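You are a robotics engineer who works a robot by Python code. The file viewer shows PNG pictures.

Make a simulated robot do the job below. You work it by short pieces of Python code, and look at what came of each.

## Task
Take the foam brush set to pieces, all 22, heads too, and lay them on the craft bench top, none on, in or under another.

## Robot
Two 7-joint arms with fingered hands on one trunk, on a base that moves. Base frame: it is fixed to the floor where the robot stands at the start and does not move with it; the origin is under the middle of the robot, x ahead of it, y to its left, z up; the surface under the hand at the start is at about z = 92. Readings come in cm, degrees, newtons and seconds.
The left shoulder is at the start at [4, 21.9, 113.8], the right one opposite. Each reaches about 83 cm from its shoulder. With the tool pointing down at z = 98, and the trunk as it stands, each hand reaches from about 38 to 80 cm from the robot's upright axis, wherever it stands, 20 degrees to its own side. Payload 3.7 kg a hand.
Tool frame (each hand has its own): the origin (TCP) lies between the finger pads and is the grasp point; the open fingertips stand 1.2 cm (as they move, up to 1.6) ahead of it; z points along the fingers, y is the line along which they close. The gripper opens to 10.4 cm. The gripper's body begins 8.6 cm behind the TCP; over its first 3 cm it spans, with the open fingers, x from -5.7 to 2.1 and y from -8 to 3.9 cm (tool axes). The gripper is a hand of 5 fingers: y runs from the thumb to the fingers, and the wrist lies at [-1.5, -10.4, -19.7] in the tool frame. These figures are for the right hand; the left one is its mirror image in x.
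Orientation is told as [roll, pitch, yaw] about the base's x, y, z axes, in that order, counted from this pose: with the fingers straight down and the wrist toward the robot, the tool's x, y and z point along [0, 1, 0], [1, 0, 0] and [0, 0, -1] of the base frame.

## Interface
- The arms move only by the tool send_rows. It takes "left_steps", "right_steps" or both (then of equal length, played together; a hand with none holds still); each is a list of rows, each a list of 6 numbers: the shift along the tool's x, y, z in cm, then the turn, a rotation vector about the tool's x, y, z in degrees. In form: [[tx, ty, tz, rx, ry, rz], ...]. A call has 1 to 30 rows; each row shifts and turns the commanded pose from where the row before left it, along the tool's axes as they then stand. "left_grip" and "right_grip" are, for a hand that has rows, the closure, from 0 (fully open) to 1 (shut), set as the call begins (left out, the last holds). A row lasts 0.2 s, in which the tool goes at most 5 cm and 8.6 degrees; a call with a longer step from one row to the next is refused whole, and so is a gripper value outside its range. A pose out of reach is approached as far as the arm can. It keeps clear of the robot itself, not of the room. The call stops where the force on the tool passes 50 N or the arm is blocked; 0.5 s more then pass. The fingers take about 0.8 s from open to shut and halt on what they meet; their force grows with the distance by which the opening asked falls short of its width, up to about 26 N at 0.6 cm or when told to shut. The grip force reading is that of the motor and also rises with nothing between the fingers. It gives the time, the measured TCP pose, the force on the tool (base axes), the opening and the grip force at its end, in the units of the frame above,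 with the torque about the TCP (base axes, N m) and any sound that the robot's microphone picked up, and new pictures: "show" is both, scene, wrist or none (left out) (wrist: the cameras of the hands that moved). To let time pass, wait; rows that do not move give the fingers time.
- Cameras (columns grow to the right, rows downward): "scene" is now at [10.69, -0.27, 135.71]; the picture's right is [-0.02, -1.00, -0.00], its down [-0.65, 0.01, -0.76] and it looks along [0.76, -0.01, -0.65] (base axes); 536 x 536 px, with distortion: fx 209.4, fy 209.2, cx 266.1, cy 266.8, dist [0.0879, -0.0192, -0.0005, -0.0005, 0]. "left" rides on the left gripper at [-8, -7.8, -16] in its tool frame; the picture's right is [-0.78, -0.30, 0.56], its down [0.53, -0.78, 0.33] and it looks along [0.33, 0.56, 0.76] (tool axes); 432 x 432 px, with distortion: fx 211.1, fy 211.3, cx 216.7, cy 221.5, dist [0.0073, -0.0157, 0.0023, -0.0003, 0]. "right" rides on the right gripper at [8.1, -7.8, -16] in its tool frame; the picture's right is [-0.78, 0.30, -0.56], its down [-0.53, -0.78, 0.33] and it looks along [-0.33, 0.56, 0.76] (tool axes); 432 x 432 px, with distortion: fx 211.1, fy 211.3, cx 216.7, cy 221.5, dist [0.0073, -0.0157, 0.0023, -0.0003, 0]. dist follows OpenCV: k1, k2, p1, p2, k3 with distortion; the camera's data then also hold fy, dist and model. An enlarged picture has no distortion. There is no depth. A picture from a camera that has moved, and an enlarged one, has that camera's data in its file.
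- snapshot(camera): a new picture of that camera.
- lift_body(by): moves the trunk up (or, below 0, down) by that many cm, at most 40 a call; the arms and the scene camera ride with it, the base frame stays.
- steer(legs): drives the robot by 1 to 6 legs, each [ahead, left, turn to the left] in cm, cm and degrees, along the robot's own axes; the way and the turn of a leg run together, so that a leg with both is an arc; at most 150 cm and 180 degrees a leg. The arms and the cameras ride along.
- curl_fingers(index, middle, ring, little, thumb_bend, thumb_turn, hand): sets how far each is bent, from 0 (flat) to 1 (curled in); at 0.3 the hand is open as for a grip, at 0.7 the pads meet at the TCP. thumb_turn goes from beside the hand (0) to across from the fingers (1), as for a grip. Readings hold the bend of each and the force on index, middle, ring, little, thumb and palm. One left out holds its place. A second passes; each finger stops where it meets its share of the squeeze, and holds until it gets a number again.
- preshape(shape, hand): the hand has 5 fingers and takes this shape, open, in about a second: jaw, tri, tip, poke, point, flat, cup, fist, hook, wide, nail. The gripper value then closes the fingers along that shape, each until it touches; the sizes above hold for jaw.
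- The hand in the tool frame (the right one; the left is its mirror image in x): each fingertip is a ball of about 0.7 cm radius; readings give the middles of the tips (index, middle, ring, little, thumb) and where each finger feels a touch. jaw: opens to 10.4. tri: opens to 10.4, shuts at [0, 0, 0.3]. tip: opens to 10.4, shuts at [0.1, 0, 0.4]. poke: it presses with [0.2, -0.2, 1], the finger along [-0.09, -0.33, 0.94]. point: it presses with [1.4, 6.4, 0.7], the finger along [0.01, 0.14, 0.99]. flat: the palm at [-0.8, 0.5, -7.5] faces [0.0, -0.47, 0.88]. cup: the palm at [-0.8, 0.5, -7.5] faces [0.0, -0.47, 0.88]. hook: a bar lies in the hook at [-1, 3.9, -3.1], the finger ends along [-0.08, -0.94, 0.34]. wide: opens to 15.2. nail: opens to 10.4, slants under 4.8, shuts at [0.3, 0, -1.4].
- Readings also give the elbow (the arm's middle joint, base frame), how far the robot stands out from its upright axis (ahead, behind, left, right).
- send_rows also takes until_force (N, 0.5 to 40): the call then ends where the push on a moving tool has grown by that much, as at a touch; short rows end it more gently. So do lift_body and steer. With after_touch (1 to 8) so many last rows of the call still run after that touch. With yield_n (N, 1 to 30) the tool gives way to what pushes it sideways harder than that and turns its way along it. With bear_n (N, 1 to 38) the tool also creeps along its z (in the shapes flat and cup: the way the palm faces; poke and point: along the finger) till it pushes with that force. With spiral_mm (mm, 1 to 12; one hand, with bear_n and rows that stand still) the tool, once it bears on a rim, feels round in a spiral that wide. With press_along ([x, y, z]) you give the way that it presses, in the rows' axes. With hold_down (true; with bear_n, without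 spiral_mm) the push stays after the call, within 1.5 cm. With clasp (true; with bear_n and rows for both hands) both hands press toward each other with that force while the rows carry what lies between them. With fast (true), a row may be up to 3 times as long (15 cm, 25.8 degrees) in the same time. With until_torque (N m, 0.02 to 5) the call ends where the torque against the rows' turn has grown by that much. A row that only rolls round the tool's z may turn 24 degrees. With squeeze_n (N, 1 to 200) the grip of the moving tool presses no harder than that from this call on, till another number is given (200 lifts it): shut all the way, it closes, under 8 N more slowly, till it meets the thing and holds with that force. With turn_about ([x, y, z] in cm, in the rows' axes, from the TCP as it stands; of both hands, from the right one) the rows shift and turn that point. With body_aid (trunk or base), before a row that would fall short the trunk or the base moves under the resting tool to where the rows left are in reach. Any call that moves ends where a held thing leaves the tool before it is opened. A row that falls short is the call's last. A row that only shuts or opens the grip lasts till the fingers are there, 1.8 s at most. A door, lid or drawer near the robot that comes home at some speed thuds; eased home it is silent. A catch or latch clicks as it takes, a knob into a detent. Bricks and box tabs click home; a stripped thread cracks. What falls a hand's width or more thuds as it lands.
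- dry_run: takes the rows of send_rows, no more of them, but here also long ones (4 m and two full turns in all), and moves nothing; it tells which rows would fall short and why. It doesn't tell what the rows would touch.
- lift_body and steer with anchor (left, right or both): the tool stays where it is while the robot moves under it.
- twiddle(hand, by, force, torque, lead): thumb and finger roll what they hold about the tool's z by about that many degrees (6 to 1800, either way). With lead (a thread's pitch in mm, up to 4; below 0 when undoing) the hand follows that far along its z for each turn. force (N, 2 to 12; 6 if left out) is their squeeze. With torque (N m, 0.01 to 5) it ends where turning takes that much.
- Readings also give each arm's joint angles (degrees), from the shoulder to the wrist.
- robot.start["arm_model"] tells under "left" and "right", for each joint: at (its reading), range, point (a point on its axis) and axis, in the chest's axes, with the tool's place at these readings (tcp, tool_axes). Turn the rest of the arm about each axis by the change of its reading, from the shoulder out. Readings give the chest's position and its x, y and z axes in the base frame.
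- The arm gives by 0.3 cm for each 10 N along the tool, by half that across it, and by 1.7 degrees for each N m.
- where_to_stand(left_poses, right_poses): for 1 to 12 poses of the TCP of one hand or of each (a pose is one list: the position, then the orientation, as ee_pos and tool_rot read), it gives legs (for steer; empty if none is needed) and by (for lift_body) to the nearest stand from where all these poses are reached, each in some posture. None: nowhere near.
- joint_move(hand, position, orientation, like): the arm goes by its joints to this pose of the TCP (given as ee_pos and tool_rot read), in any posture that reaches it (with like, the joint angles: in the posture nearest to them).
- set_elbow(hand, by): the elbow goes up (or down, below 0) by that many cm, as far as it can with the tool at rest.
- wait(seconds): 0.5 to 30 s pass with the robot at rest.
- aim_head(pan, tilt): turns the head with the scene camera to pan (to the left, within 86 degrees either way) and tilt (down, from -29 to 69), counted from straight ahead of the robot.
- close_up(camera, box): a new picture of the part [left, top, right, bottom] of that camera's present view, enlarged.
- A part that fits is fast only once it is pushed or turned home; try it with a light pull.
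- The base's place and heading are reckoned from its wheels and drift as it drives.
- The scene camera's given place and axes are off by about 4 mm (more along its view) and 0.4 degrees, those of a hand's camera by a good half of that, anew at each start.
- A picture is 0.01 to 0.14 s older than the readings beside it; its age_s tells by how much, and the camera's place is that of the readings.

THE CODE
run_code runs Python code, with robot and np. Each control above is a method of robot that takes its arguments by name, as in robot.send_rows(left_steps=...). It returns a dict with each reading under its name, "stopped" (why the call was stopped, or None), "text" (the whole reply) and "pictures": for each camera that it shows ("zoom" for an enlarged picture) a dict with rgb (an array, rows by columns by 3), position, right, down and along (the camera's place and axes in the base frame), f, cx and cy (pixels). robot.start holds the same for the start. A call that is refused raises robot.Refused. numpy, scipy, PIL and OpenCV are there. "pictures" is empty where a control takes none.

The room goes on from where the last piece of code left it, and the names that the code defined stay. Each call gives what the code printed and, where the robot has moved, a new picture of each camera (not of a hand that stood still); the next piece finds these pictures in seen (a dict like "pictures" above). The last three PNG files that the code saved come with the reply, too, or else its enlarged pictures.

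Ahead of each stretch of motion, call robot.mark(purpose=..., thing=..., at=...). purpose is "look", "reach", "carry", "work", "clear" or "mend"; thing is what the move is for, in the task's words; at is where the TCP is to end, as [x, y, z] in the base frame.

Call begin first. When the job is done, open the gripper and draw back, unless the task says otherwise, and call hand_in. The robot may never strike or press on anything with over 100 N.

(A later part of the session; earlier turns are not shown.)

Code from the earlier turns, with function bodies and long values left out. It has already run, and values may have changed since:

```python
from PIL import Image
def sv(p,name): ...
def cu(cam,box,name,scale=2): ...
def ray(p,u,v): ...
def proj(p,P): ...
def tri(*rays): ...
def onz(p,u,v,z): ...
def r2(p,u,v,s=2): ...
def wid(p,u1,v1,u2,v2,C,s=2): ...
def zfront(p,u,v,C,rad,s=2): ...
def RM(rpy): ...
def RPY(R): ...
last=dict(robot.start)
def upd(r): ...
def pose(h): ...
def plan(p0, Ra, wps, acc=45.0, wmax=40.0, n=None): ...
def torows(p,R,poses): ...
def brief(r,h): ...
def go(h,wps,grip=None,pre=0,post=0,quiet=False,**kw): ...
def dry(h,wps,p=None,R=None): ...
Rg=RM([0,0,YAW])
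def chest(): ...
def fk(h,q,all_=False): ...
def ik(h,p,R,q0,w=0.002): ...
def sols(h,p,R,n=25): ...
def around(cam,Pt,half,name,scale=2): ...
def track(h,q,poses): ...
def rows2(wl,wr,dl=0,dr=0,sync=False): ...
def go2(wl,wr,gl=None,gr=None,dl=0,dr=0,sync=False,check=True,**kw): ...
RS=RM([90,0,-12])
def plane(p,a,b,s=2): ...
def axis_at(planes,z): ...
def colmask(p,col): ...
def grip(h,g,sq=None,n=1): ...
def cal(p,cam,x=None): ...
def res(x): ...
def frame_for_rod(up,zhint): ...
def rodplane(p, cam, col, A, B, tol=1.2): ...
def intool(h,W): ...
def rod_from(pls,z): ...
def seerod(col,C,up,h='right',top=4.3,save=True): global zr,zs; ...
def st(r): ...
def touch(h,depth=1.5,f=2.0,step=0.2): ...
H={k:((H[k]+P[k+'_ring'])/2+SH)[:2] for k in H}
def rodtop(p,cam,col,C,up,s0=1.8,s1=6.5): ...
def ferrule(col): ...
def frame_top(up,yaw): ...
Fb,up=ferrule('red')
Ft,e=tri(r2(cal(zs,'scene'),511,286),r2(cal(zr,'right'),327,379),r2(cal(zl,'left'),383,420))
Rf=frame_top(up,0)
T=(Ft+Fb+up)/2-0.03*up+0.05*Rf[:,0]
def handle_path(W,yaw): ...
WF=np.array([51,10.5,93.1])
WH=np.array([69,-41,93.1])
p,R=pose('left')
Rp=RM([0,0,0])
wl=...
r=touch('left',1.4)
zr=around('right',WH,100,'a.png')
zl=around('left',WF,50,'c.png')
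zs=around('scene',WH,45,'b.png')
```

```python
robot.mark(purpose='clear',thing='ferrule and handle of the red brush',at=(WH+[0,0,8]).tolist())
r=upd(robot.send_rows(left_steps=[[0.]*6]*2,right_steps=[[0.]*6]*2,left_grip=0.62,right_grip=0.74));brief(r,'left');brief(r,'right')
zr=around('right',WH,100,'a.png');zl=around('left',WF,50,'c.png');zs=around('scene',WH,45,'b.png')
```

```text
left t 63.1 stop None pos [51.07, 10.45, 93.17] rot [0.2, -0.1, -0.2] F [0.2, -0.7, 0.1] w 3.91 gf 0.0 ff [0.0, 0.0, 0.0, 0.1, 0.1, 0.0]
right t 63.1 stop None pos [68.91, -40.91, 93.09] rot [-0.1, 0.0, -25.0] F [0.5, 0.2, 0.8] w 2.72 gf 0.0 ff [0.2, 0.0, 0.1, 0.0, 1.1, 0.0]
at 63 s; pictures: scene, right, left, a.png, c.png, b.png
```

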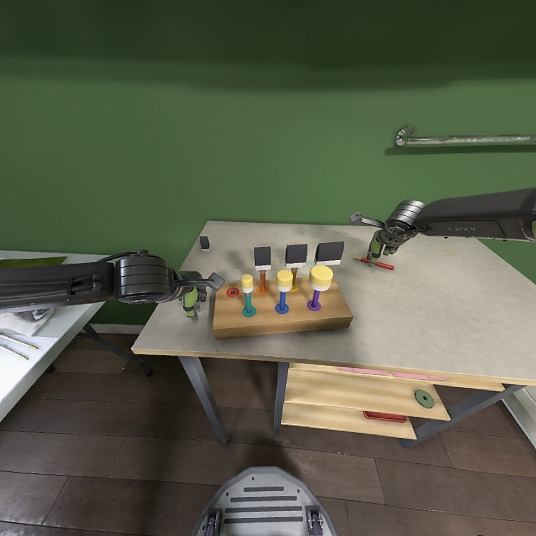

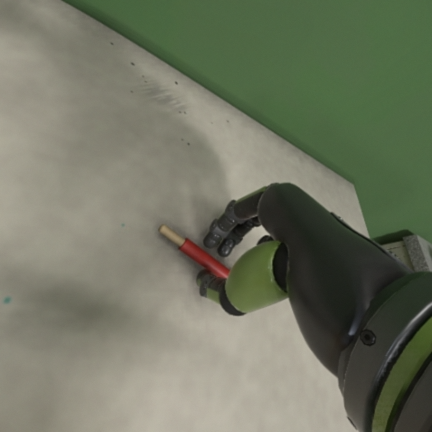

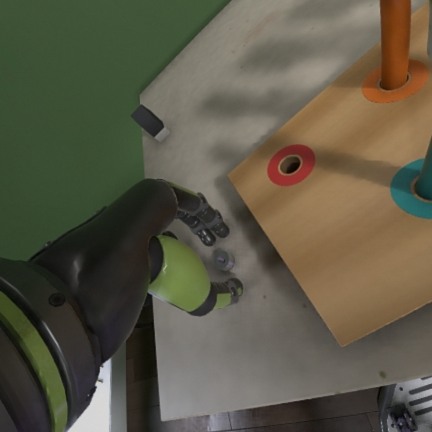

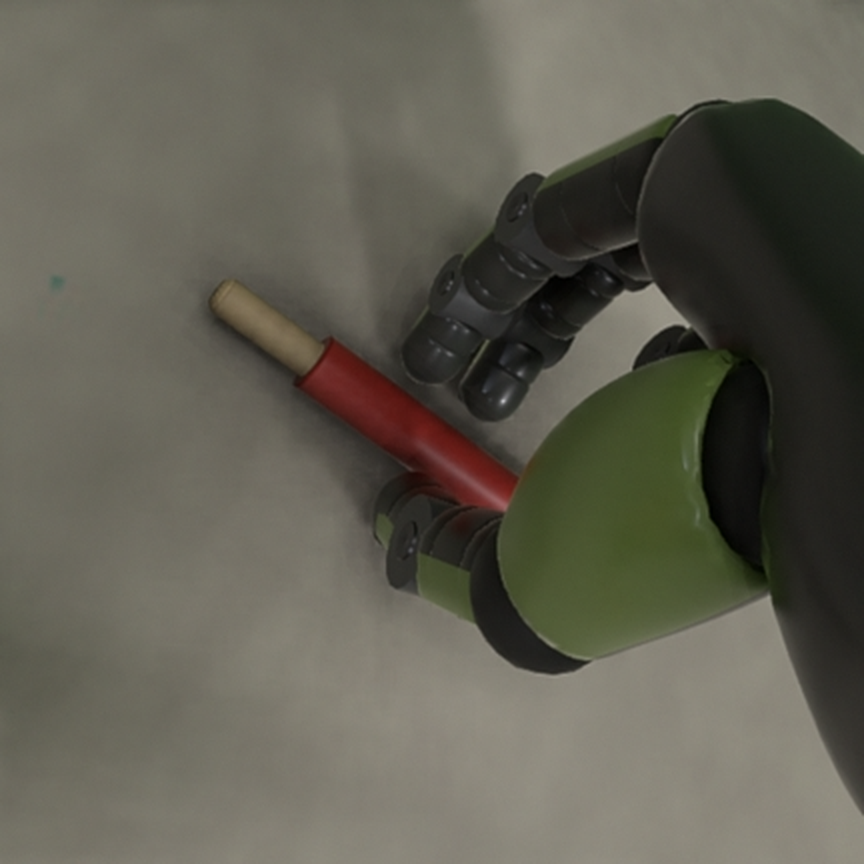

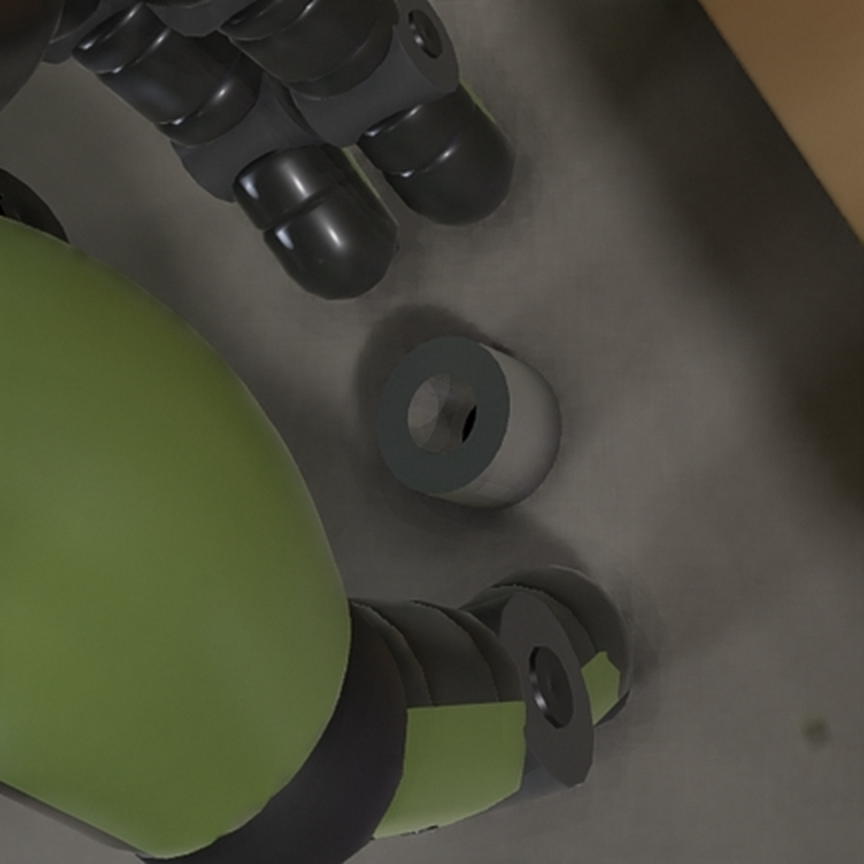

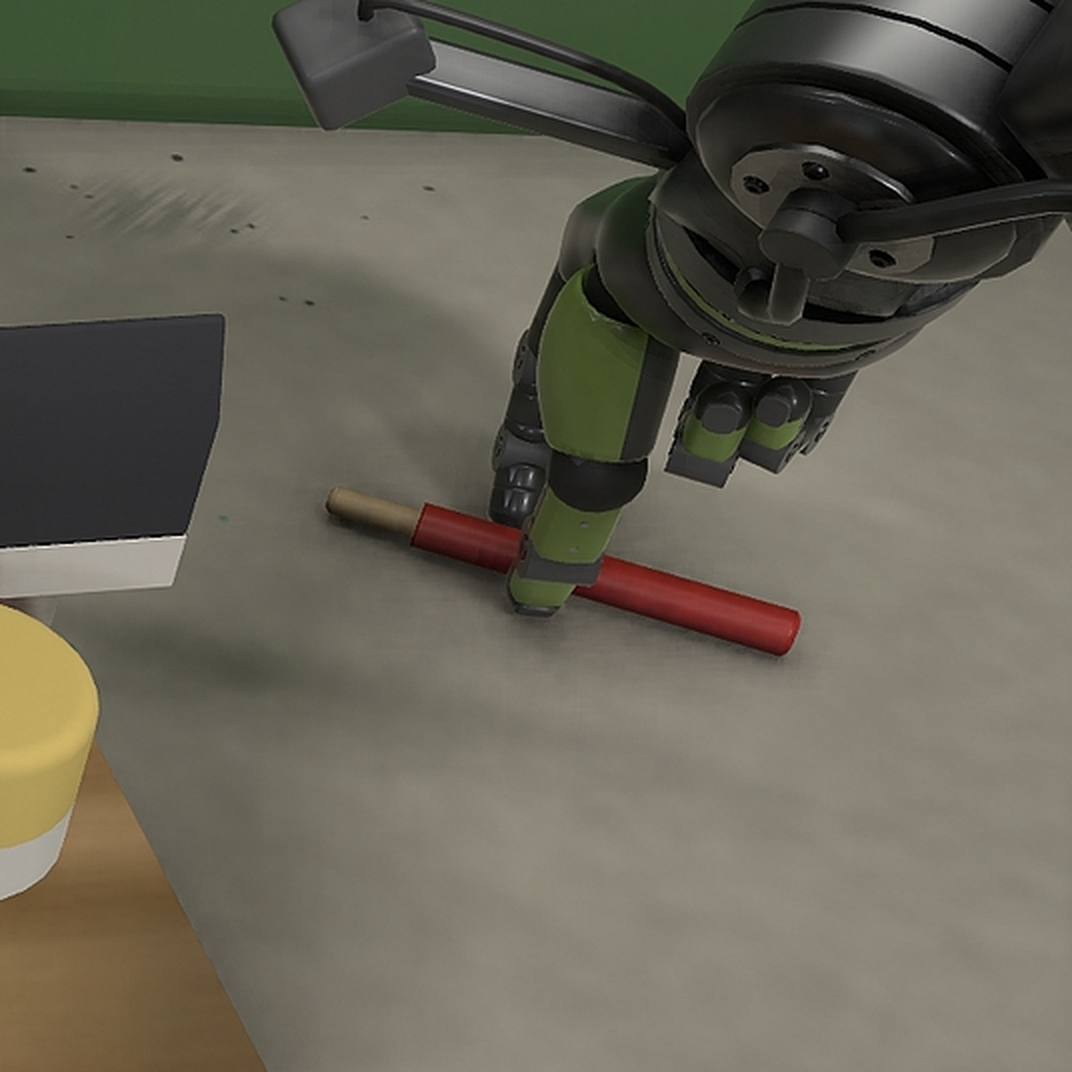

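```python
GZ={'orange':106.5,'yellow':106.5,'green':106.5,'teal':105.75,'blue':105.75,'purple':105.75}
MEET=np.array([57.,-8.,119.5])
def reach_head(col,g,Rl=None,gr=0.72):
    Rl=Rg if Rl is None else Rl
    T=np.r_[H[col],GZ[col]]+0.05*Rl[:,0]
    robot.mark(purpose='reach',thing='head of the %s brush'%col,at=T.tolist())
    p,R=pose('left');pr,Rr_=pose('right')
    wl=[(p+[0,0,3],None,10,1),(np.array([p[0],p[1]-1,115.5]),None,24,6),(np.r_[T[:2],115.5],Rl,22,3.5),(T,Rl,9,0)]
    wr=[(pr+[0,0,3],None,8,1),(pr+[0,0,12],None,20,5),(np.array([59,-38,117]),RM([35,0,-20]),20,0)]
    r=go2(wl,wr,gl=g,gr=gr);return r
def lift_to_meet(col,sq=20):
    r=upd(robot.send_rows(left_steps=[[0.]*6],left_grip=1.0,squeeze_n=sq));brief(r,'left');print(r.get('left_touch'))
    if not r.get('left_touch') or r['left_grip_width']<0.8: raise RuntimeError('no grip')
    p,R=pose('left');HL=MEET+[0,0,6.8+GZ[col]-106.5]
    robot.mark(purpose='carry',thing='%s brush, to the other hand'%col,at=HL.tolist())
    wl=[(p+[0,0,3.5],None,6,0.5),(np.array([p[0],p[1],HL[2]-1.5]),None,16,1.5),(HL,None,14,0)]
    wr=[(MEET-RS[:,2]*11+[0,0,1],RS,22,3),(MEET-RS[:,2]*2.6,RS,10,0)]
    return wl,wr
r=reach_head('orange',0.62)
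zl=around('left',np.r_[H['orange'],106],80,'a.png');zs=around('scene',np.r_[H['orange'],104],50,'b.png');zs2=around('scene',WH,45,'c.png')
```

```text
left t 66.9 stop None pos [53.86, -6.14, 106.55] rot [0.2, -0.2, 6.2] F [-0.2, -0.5, -0.3] w 3.91 gf 0.1 ff [0.0, 0.0, 0.0, 0.0, 0.0, 0.0]
right t 66.9 stop None pos [59.16, -38.04, 116.95] rot [35.0, -0.1, -20.2] F [-0.2, -0.2, -0.6] w 2.89 gf 0.0 ff [0.0, 0.0, 0.1, 0.0, 0.1, 0.0]
at 67 s; pictures: scene, right, left, a.png, b.png, c.png
```

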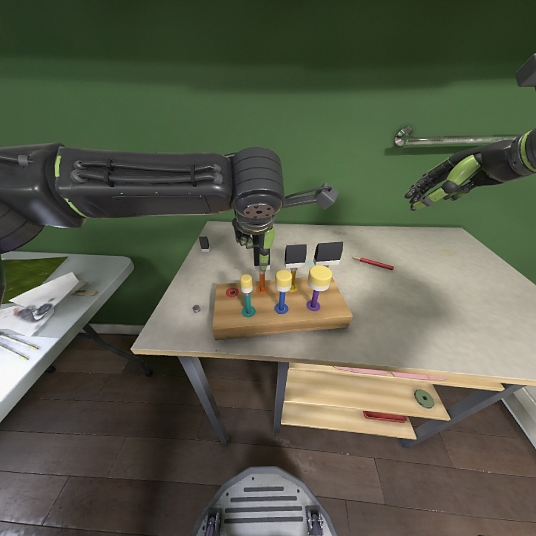

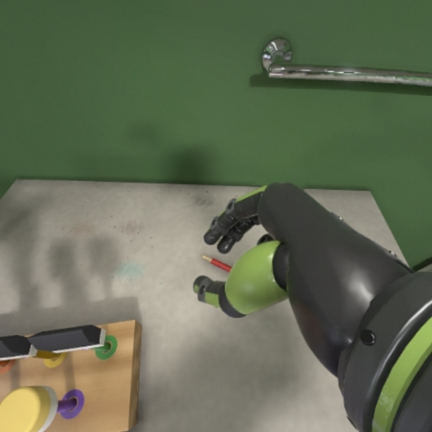

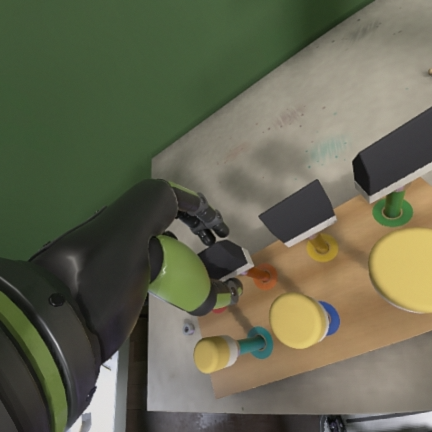

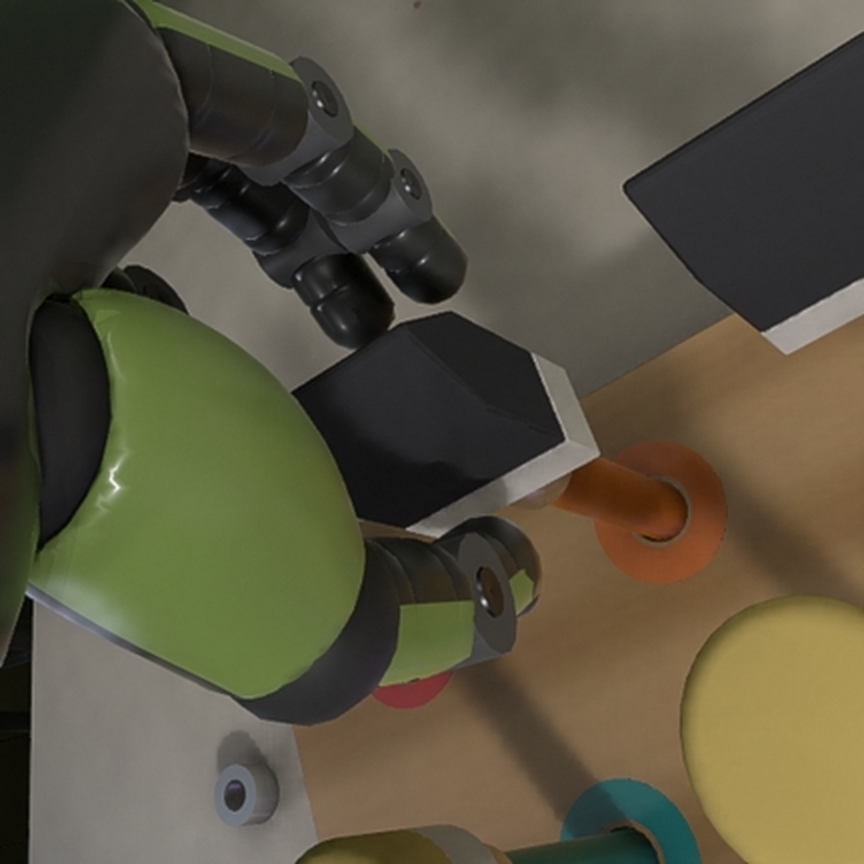

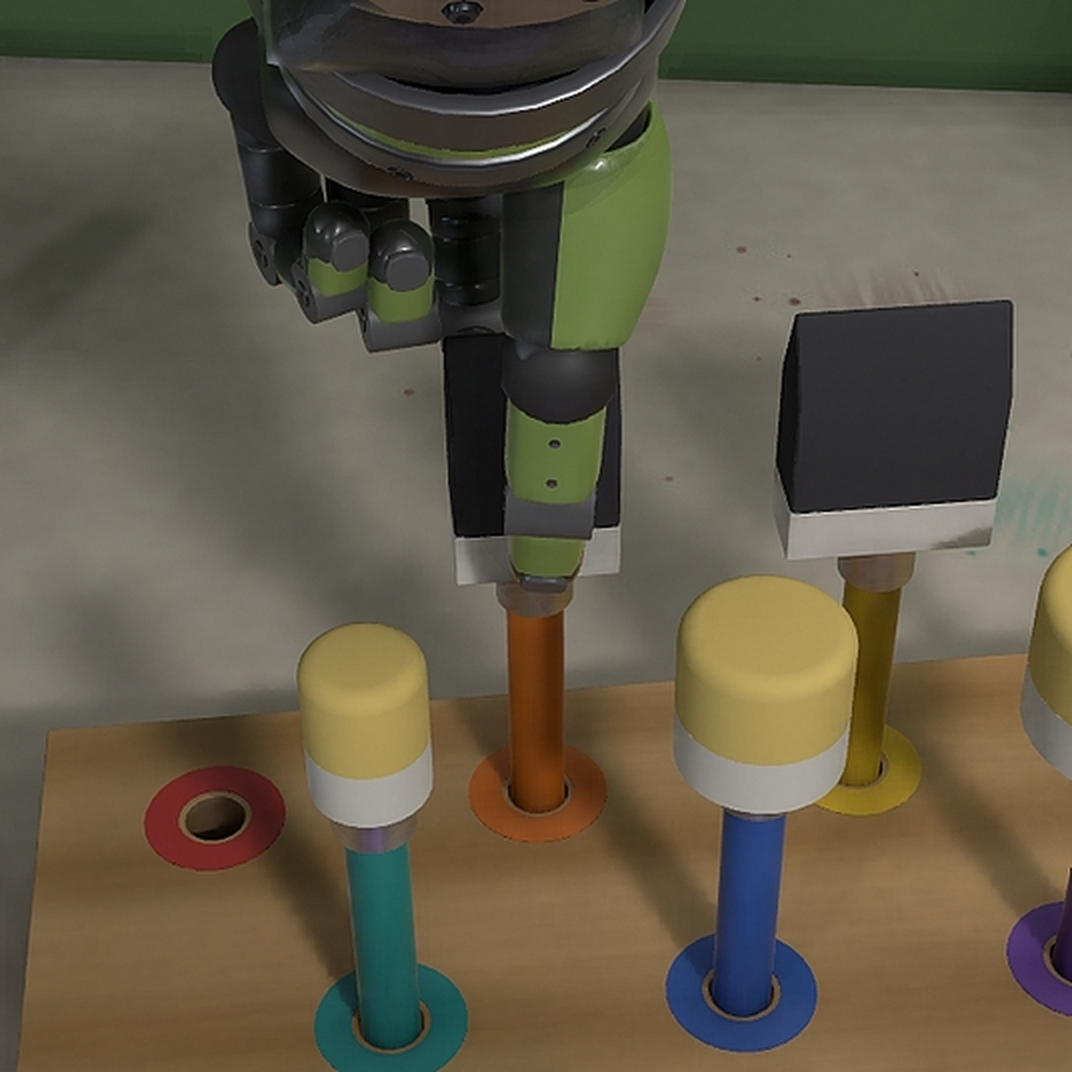

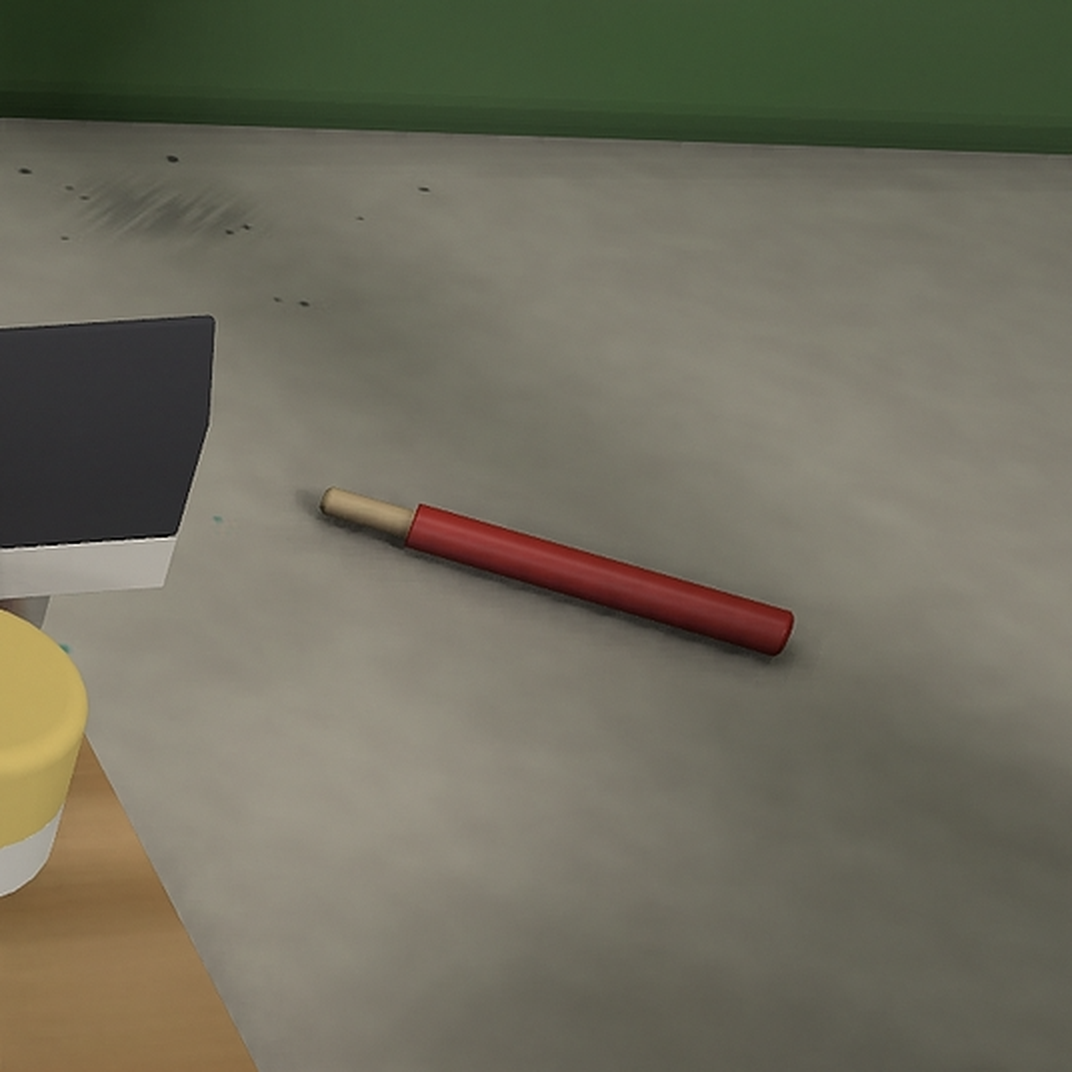

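```python
def meet(col):
    wl,wr=lift_to_meet(col)
    r=go2(wl,wr,dr=2)
    p,R=pose('left');C=np.array([p[0],p[1],MEET[2]]);up=np.array([0,0,1.])
    C,up,a=seerod(col,C,up,top=2.8);C,up,a=seerod(col,C,up,top=2.8)
    s1=rodtop(zs,'scene',col,C,up);s2=rodtop(zr,'right',col,C,up);print('ferrule bottom',s1,s2)
    return C,up
C,up=meet('orange')
```

```text
left t 68.4 stop None pos [53.9, -6.01, 106.5] rot [0.2, -0.2, 6.2] F [0.0, 0.1, 0.4] w 1.33 gf 20.1 ff [8.6, 7.1, 0.0, 0.0, 15.7, 0.0]
[[-0.84, 0.73, 0.4], [0.99, 0.72, 0.38], None, None, [-0.06, -1.11, 0.25]]
left t 73.0 stop None pos [57.02, -8.09, 126.41] rot [0.2, -0.3, 6.2] F [0.0, -0.6, 0.3] w 1.12 gf 19.8 ff [10.4, 8.8, 0.0, 0.0, 19.2, 0.0]
right t 73.0 stop None pos [56.1, -10.47, 119.76] rot [90.0, 0.2, -11.8] F [0.6, -0.1, -0.8] w 2.89 gf 0.0 ff [0.1, 0.0, 0.0, 0.1, 0.0, 0.1]
scene 25 w 1.22 rms 0.006
right 24 w 1.23 rms 0.015
rod [ 56.81  -8.3  119.5 ] [ 0.02 -0.01  1.  ] in tool [0.   0.26 2.27] [ 1.    0.02 -0.01]
scene 25 w 1.22 rms 0.007
right 24 w 1.21 rms 0.021
rod [ 56.81  -8.3  119.5 ] [ 0.02 -0.01  1.  ] in tool [0.   0.25 2.27] [ 1.    0.02 -0.01]
ferrule bottom 3.320000000000001 3.280000000000001
at 73 s; pictures: scene, right, left, b.png, a.png
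```

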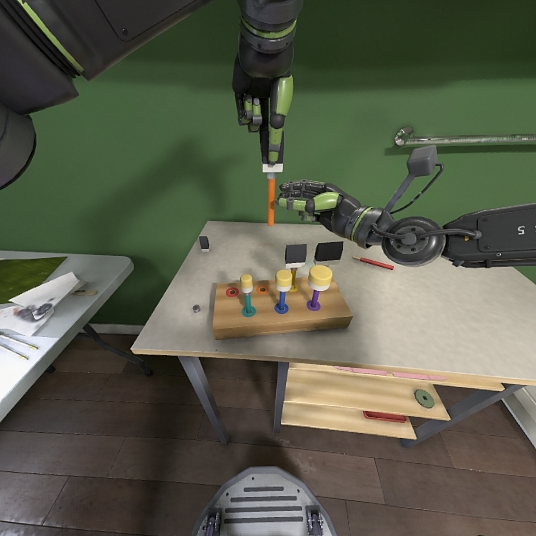

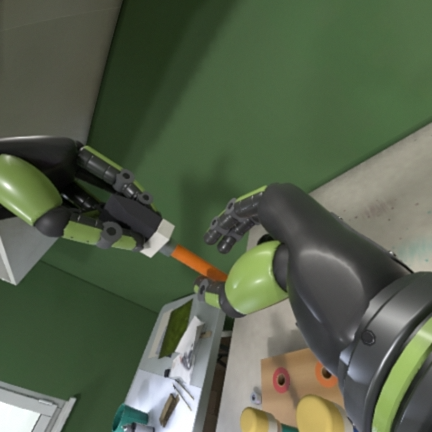

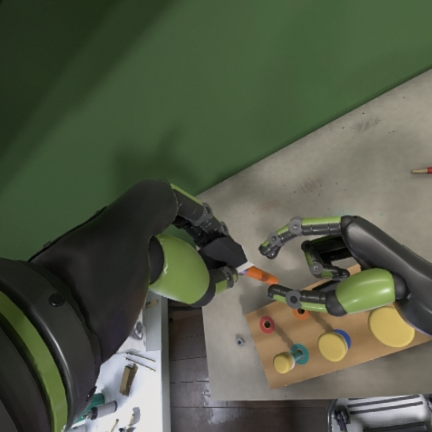

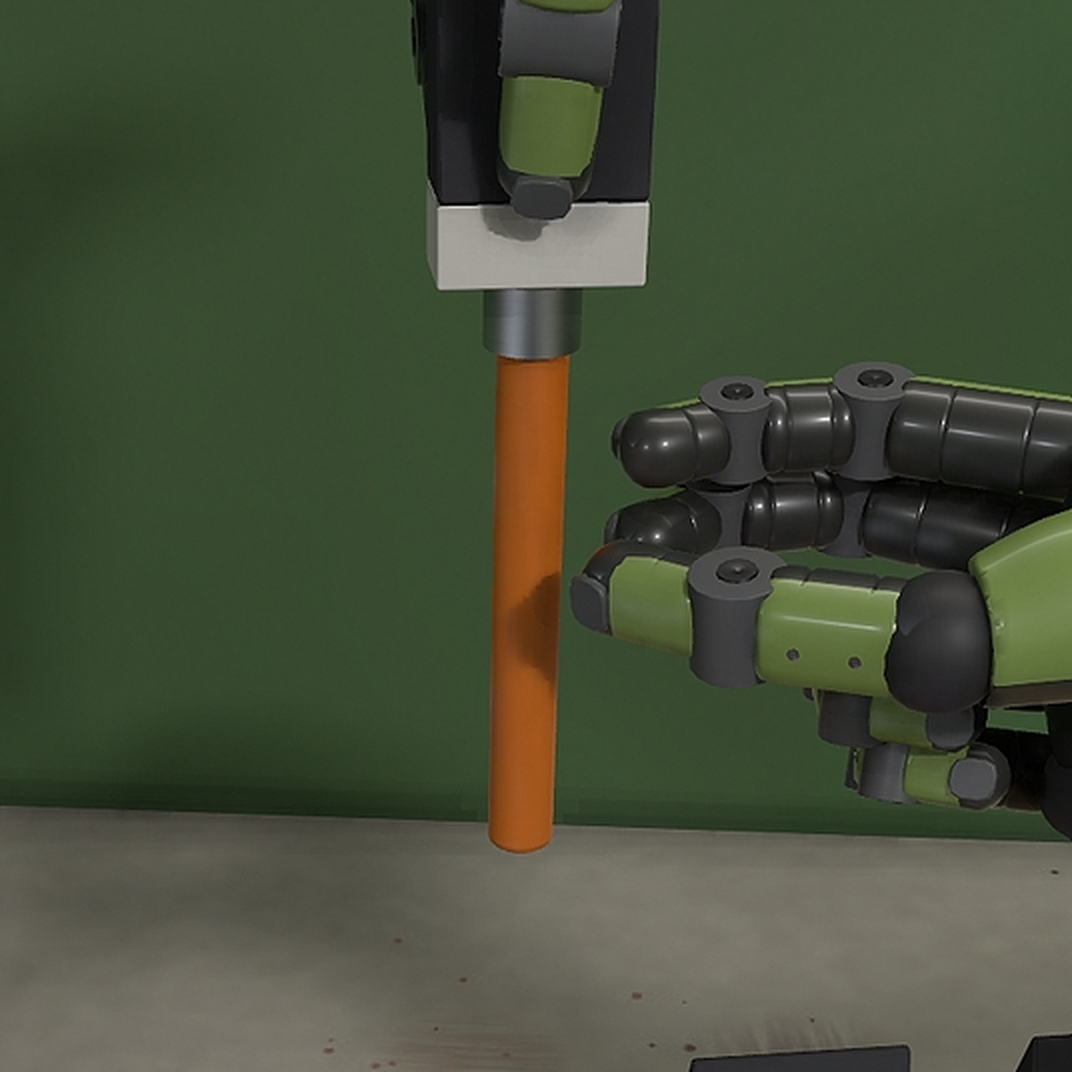

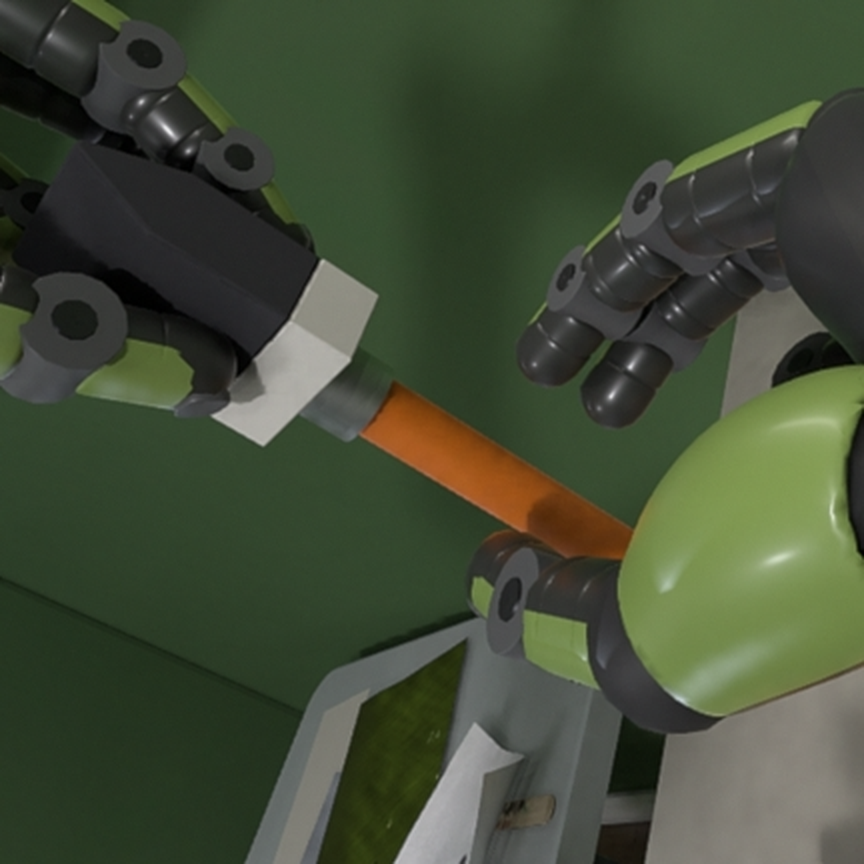

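```python
def take_handle(col,C,up):
    p,R=pose('right');Cc=C+up*((p-C)@up)
    Rr=frame_for_rod(up,RS[:,2]);T=Cc-0.22*Rr[:,2]
    robot.mark(purpose='reach',thing='handle of the %s brush'%col,at=T.tolist())
    go('right',[(T,Rr,5,0)])
    C,up,a=seerod(col,C,up,top=2.8)
    if not(0.09<a[2]<0.34 and abs(a[1])<0.35):
        p,R=pose('right');go('right',[(p+R@np.array([0,a[1],a[2]-0.22]),None,3,0)])
        C,up,a=seerod(col,C,up,top=2.8)
        if not(0.05<a[2]<0.37 and abs(a[1])<0.4): raise RuntimeError('not centred')
    r=upd(robot.send_rows(right_steps=[[0.]*6]*2,right_grip=1.0,squeeze_n=200));st(r)
    tz=[t[2] for t in (r.get('right_touch') or []) if t]
    C,up,a=seerod(col,C,up,top=2.8)
    if r['right_grip_width']<0.5 or len(tz)<3 or not 0.2<np.mean(tz)<0.47: raise RuntimeError('poor grip')
    return C,up
def pull_head(col,up):
    p,R=pose('left')
    robot.mark(purpose='work',thing='head of the %s brush'%col,at=(p+up*2.6).tolist())
    d=R.T@up
    rows=[(d*s).tolist()+[0,0,0] for s in [0.2,0.25,0.25,0.25,0.25,0.25,0.3,0.4,0.45]]
    r=upd(robot.send_rows(left_steps=rows,until_force=14));st(r)
    return r
C,up=take_handle('orange',C,up)
r=pull_head('orange',up)
Fb,up=ferrule('orange')
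```

```text
right t 74.2 stop None pos [56.87, -8.47, 119.7] rot [90.6, 1.3, -12.0] F [-0.1, 0.5, 0.0] w 2.89 gf 0.1 ff [0.0, 0.1, 0.0, 0.1, 0.0, 0.1]
scene 18 w 1.23 rms 0.007
right 24 w 1.18 rms 0.016
rod [ 56.84  -8.27 119.5 ] [ 0.03 -0.01  1.  ] in tool [ 0.   -0.06  0.19] [1.   0.01 0.  ]
t 75.8 None | L [57.08, -8.15, 126.25] [0.35, -0.09, -0.36] [10.9, 9.4, 0.0, 0.1, 17.9, 0.0] | R [56.74, -8.54, 119.7] [-0.17, 0.26, 0.25] 0.75 [10.8, 13.4, 0.0, 0.0, 26.6, 0.0]
   Rtips [[0.61, 0.87, 0.37], [-1.41, 0.88, 0.38], [-0.09, -1.16, 0.36]] touch [[0.6, 0.5, 0.35], [-1.4, 0.39, 0.4], None, None, [-0.08, -0.77, 0.32]] []
scene 19 w 1.22 rms 0.006
right 18 w 1.22 rms 0.019
rod [ 56.79  -8.27 119.5 ] [ 0.02 -0.01  1.  ] in tool [ 0.   -0.01  0.28] [ 1.   -0.    0.01]
t 78.9 None | L [56.87, -8.16, 128.98] [-0.6, 0.5, -0.2] [9.9, 8.8, 0.0, 0.1, 18.8, 0.0] | R [56.77, -8.44, 119.58] [0.2, 0.4, 0.3] 0.43 [9.2, 14.6, 0.0, 0.0, 23.9, 0.0]
   Rtips [[0.77, 0.46, 0.3], [-1.04, 1.17, 0.5], [-1.02, -0.99, 0.03]] touch [[0.69, 0.12, 0.32], [-1.15, 0.91, 0.34], None, None, [-0.87, -0.52, 0.15]] ['heard: pop']
scene 12 w 1.2 rms 0.008
right 15 w 1.34 rms 0.038
rod [ 56.48  -8.17 119.58] [-0.34  0.11  0.93] in tool [ 0.   -0.35  0.2 ] [ 0.93 -0.37  0.04]
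scene 12 w 1.2 rms 0.007
right 16 w 1.2 rms 0.024
rod [ 56.47  -8.17 119.58] [-0.34  0.11  0.93] in tool [ 0.   -0.35  0.2 ] [ 0.92 -0.38  0.04]
ferrule bottom at 2.5600000000000005 2.4400000000000004
at 79 s; pictures: scene, right, left, b.png, a.png
```

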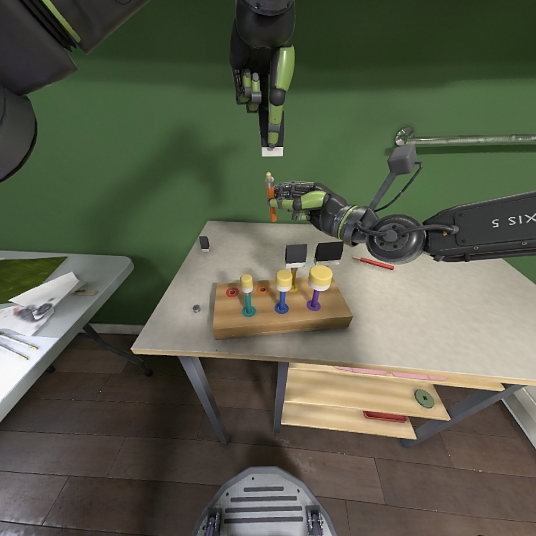

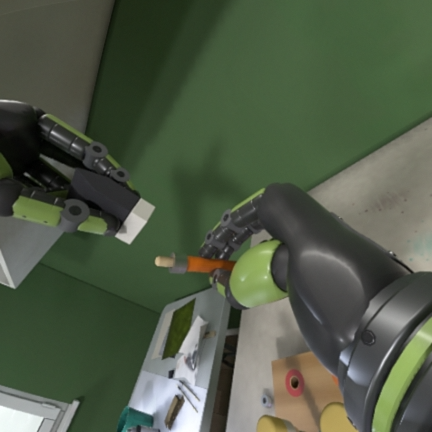

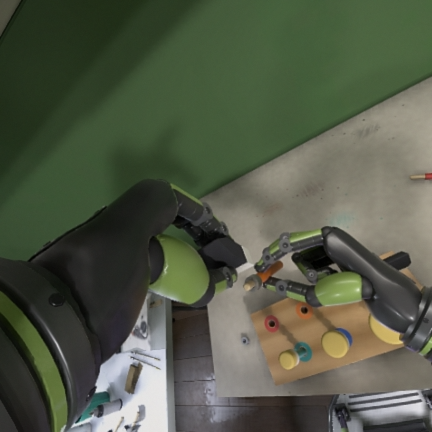

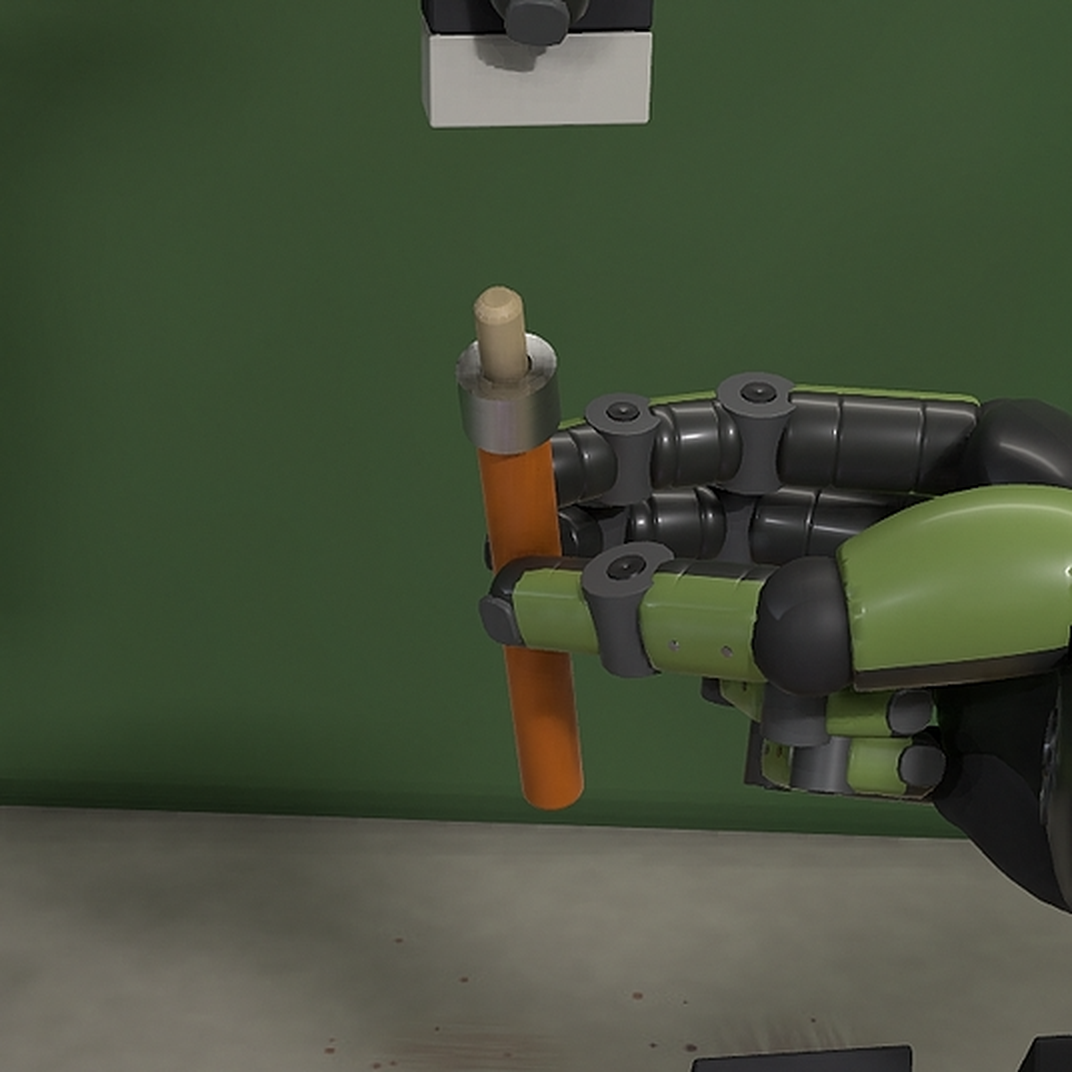

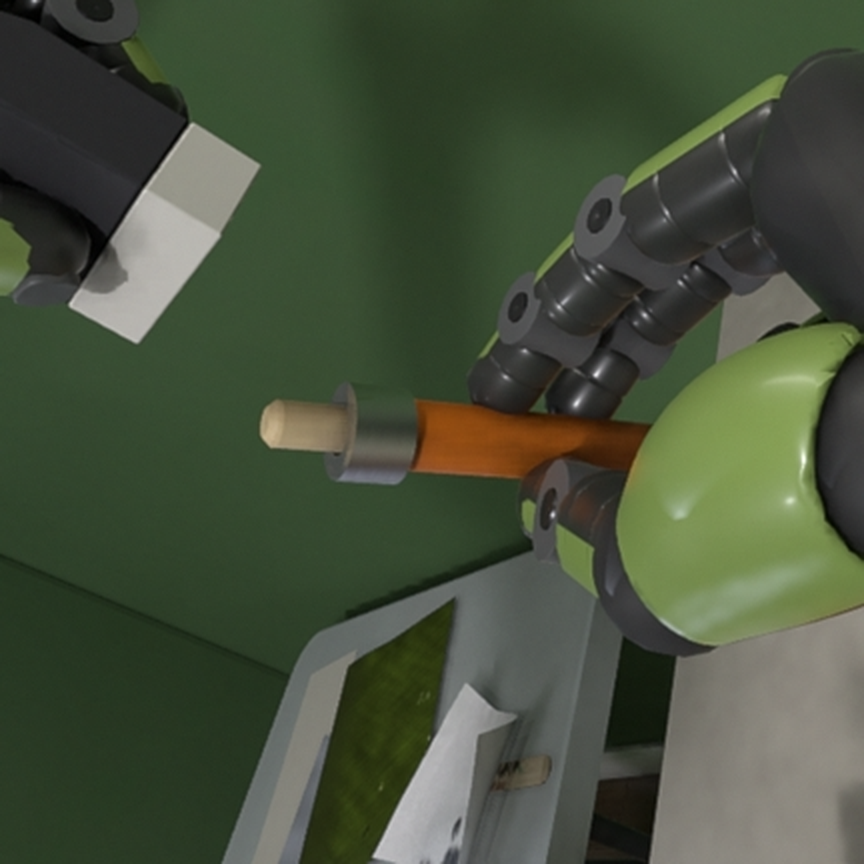

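```python
def place_head(col,xy,Rp=None,drop=2.7):
    Rp=RM([0,0,0]) if Rp is None else Rp
    W=np.array([xy[0],xy[1],92+drop])
    robot.mark(purpose='carry',thing='head of the %s brush'%col,at=W.tolist())
    p,R=pose('left');pr,Rr_=pose('right')
    dxy=W[:2]-p[:2];e=dxy/np.linalg.norm(dxy)
    wl=[(np.r_[p[:2]+np.array([0.3,1])*9,p[2]+0.3],None,20,4),(W+[0,0,13],Rp,24,6),(W+[0,0,4],Rp,16,1),(W+[0,0,0.6],Rp,9,0)]
    r=go2(wl,[(pr,None,5,0)],gl=1.0,gr=1.0,squeeze_n=10);print(r['right_fingertips'],r.get('right_touch'))
    if r['stopped']:raise RuntimeError('stopped')
    r=touch('left',1.6)
    return W
W=place_head('orange',(70.2,14))
zl=around('left',W,110,'c.png')
Fb,up=ferrule('orange')
```

```text
left t 79.6 stop stopped in row 2 (right hand): the held thing left the tool; the commanded pose is now the measured one pos [56.91, -8.08, 128.94] rot [0.2, -0.3, 6.2] F [-1.2, -0.3, 0.5] w 1.2 gf 14.4 ff [7.5, 6.5, 0.0, 0.0, 13.9, 0.0]
right t 79.6 stop stopped in row 2 (right hand): the held thing left the tool; the commanded pose is now the measured one pos [56.78, -8.49, 119.58] rot [90.4, 1.3, -12.0] F [-0.1, -0.5, 0.0] w 0.0 gf 17.4 ff [0.0, 0.0, 0.0, 0.0, 0.1, 0.1]
[[0.73, -0.01, 0.31], [-1.01, 0.51, 0.38], [-2.54, -0.7, -5.67], [-3.63, -0.89, -6.32], [-0.02, 0.56, -0.18]] None
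Traceback (most recent call last):
  File "code36", line 13, in <module>
    W=place_head('orange',(70.2,14))
  File "code36", line 10, in place_head
    if r['stopped']:raise RuntimeError('stopped')
                    ^^^^^^^^^^^^^^^^^^^^^^^^^^^^^
RuntimeError: stopped
at 80 s; pictures: scene, right
```

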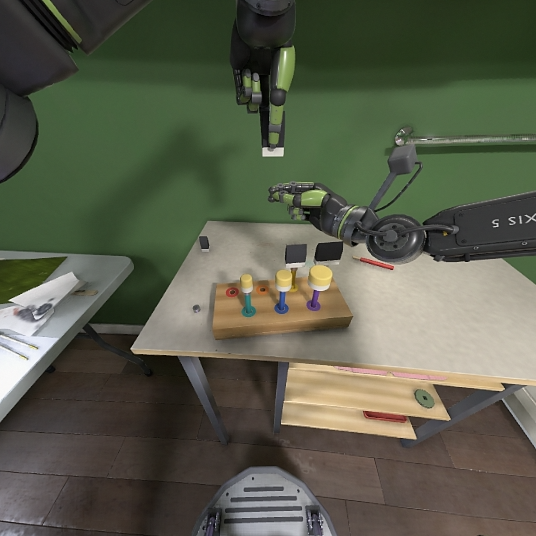

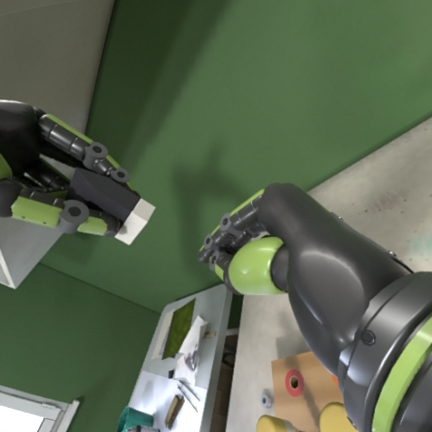

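```python
print(last['text'])
r=upd(robot.wait(seconds=1.0));print([l for l in r['text'].split('\n') if 'hear' in l])
def snap(cam,name,scale=2):
    p=robot.snapshot(camera=cam)['pictures'][cam];im=Image.fromarray(p['rgb']);im.resize((im.width*scale,im.height*scale),Image.LANCZOS).save(name);return p
ps=snap('scene','a.png');pl=snap('left','b.png');pr=snap('right','c.png')
```

```text
clock: 79.6
left_ee_pos: [56.91, -8.08, 128.94]
left_tool_rot: [0.2, -0.3, 6.2]
left_ft_force: [-1.2, -0.3, 0.5]
left_wrist_torque: [-0.02, 0.02, 0.0]
left_grip_width: 1.2
left_gripper_force: 14.4
left_shape: tri
left_bend: [0.67, 0.67, 1.0, 1.0, 0.63, 1.0]
left_finger forces: [7.5, 6.5, 0.0, 0.0, 13.9, 0.0]
left_fingertips: [[-0.92, 1.12, 0.36], [0.78, 1.16, 0.45], [2.53, -0.39, -6.56], [3.76, -0.58, -7.06], [-0.03, -1.56, 0.25]]
left_touch: [[-0.98, 0.64, 0.4], [0.8, 0.65, 0.24], -, -, [-0.02, -1.07, 0.27]]
left_joint angles: [130.6, 1.9, -83.1, 56.9, 86.9, -101.0, 59.8]
left_elbow: [34.11, 15.26, 134.66]
right_ee_pos: [56.78, -8.49, 119.58]
right_tool_rot: [90.4, 1.3, -12.0]
right_ft_force: [-0.1, -0.5, 0.0]
right_wrist_torque: [0.02, 0.01, 0.01]
right_grip_width: 0.0
right_gripper_force: 17.4
right_shape: tri
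right_bend: [0.72, 0.71, 0.95, 0.96, 0.74, 1.0]
right_finger forces: [0.0, 0.0, 0.0, 0.0, 0.1, 0.1]
right_fingertips: [[0.73, -0.01, 0.31], [-1.01, 0.51, 0.38], [-2.54, -0.7, -5.67], [-3.63, -0.89, -6.32], [-0.02, 0.56, -0.18]]
right_joint angles: [-42.2, 139.2, 41.1, 122.8, -27.6, -32.9, -121.7]
right_elbow: [27.6, -47.4, 131.24]
left joints allow a turn about the tool's z of: [90.0, -30.0]
right joints allow a turn about the tool's z of: [150.0, -100.0]
trunk travel left (down, up): [-37.5, 9.7]
robot x, y, heading: [5.86, -5.94, 0.0]
stands out: [56.1, 35.9, 27.8, 49.5]
chest position: [6.19, -6.0, 113.61]
chest axes: [[1.0, -0.002, -0.0021], [0.002, 1.0, 0.0014], [0.0021, -0.0014, 1.0]]
head pan, tilt: [-1.0, 40.4]
heard: thud, thud
stopped in row 2 (right hand): the held thing left the tool; the commanded pose is now the measured one
['heard: thud, thud, thud, thud']
at 83 s; pictures: scene, a.png, b.png, c.png
```

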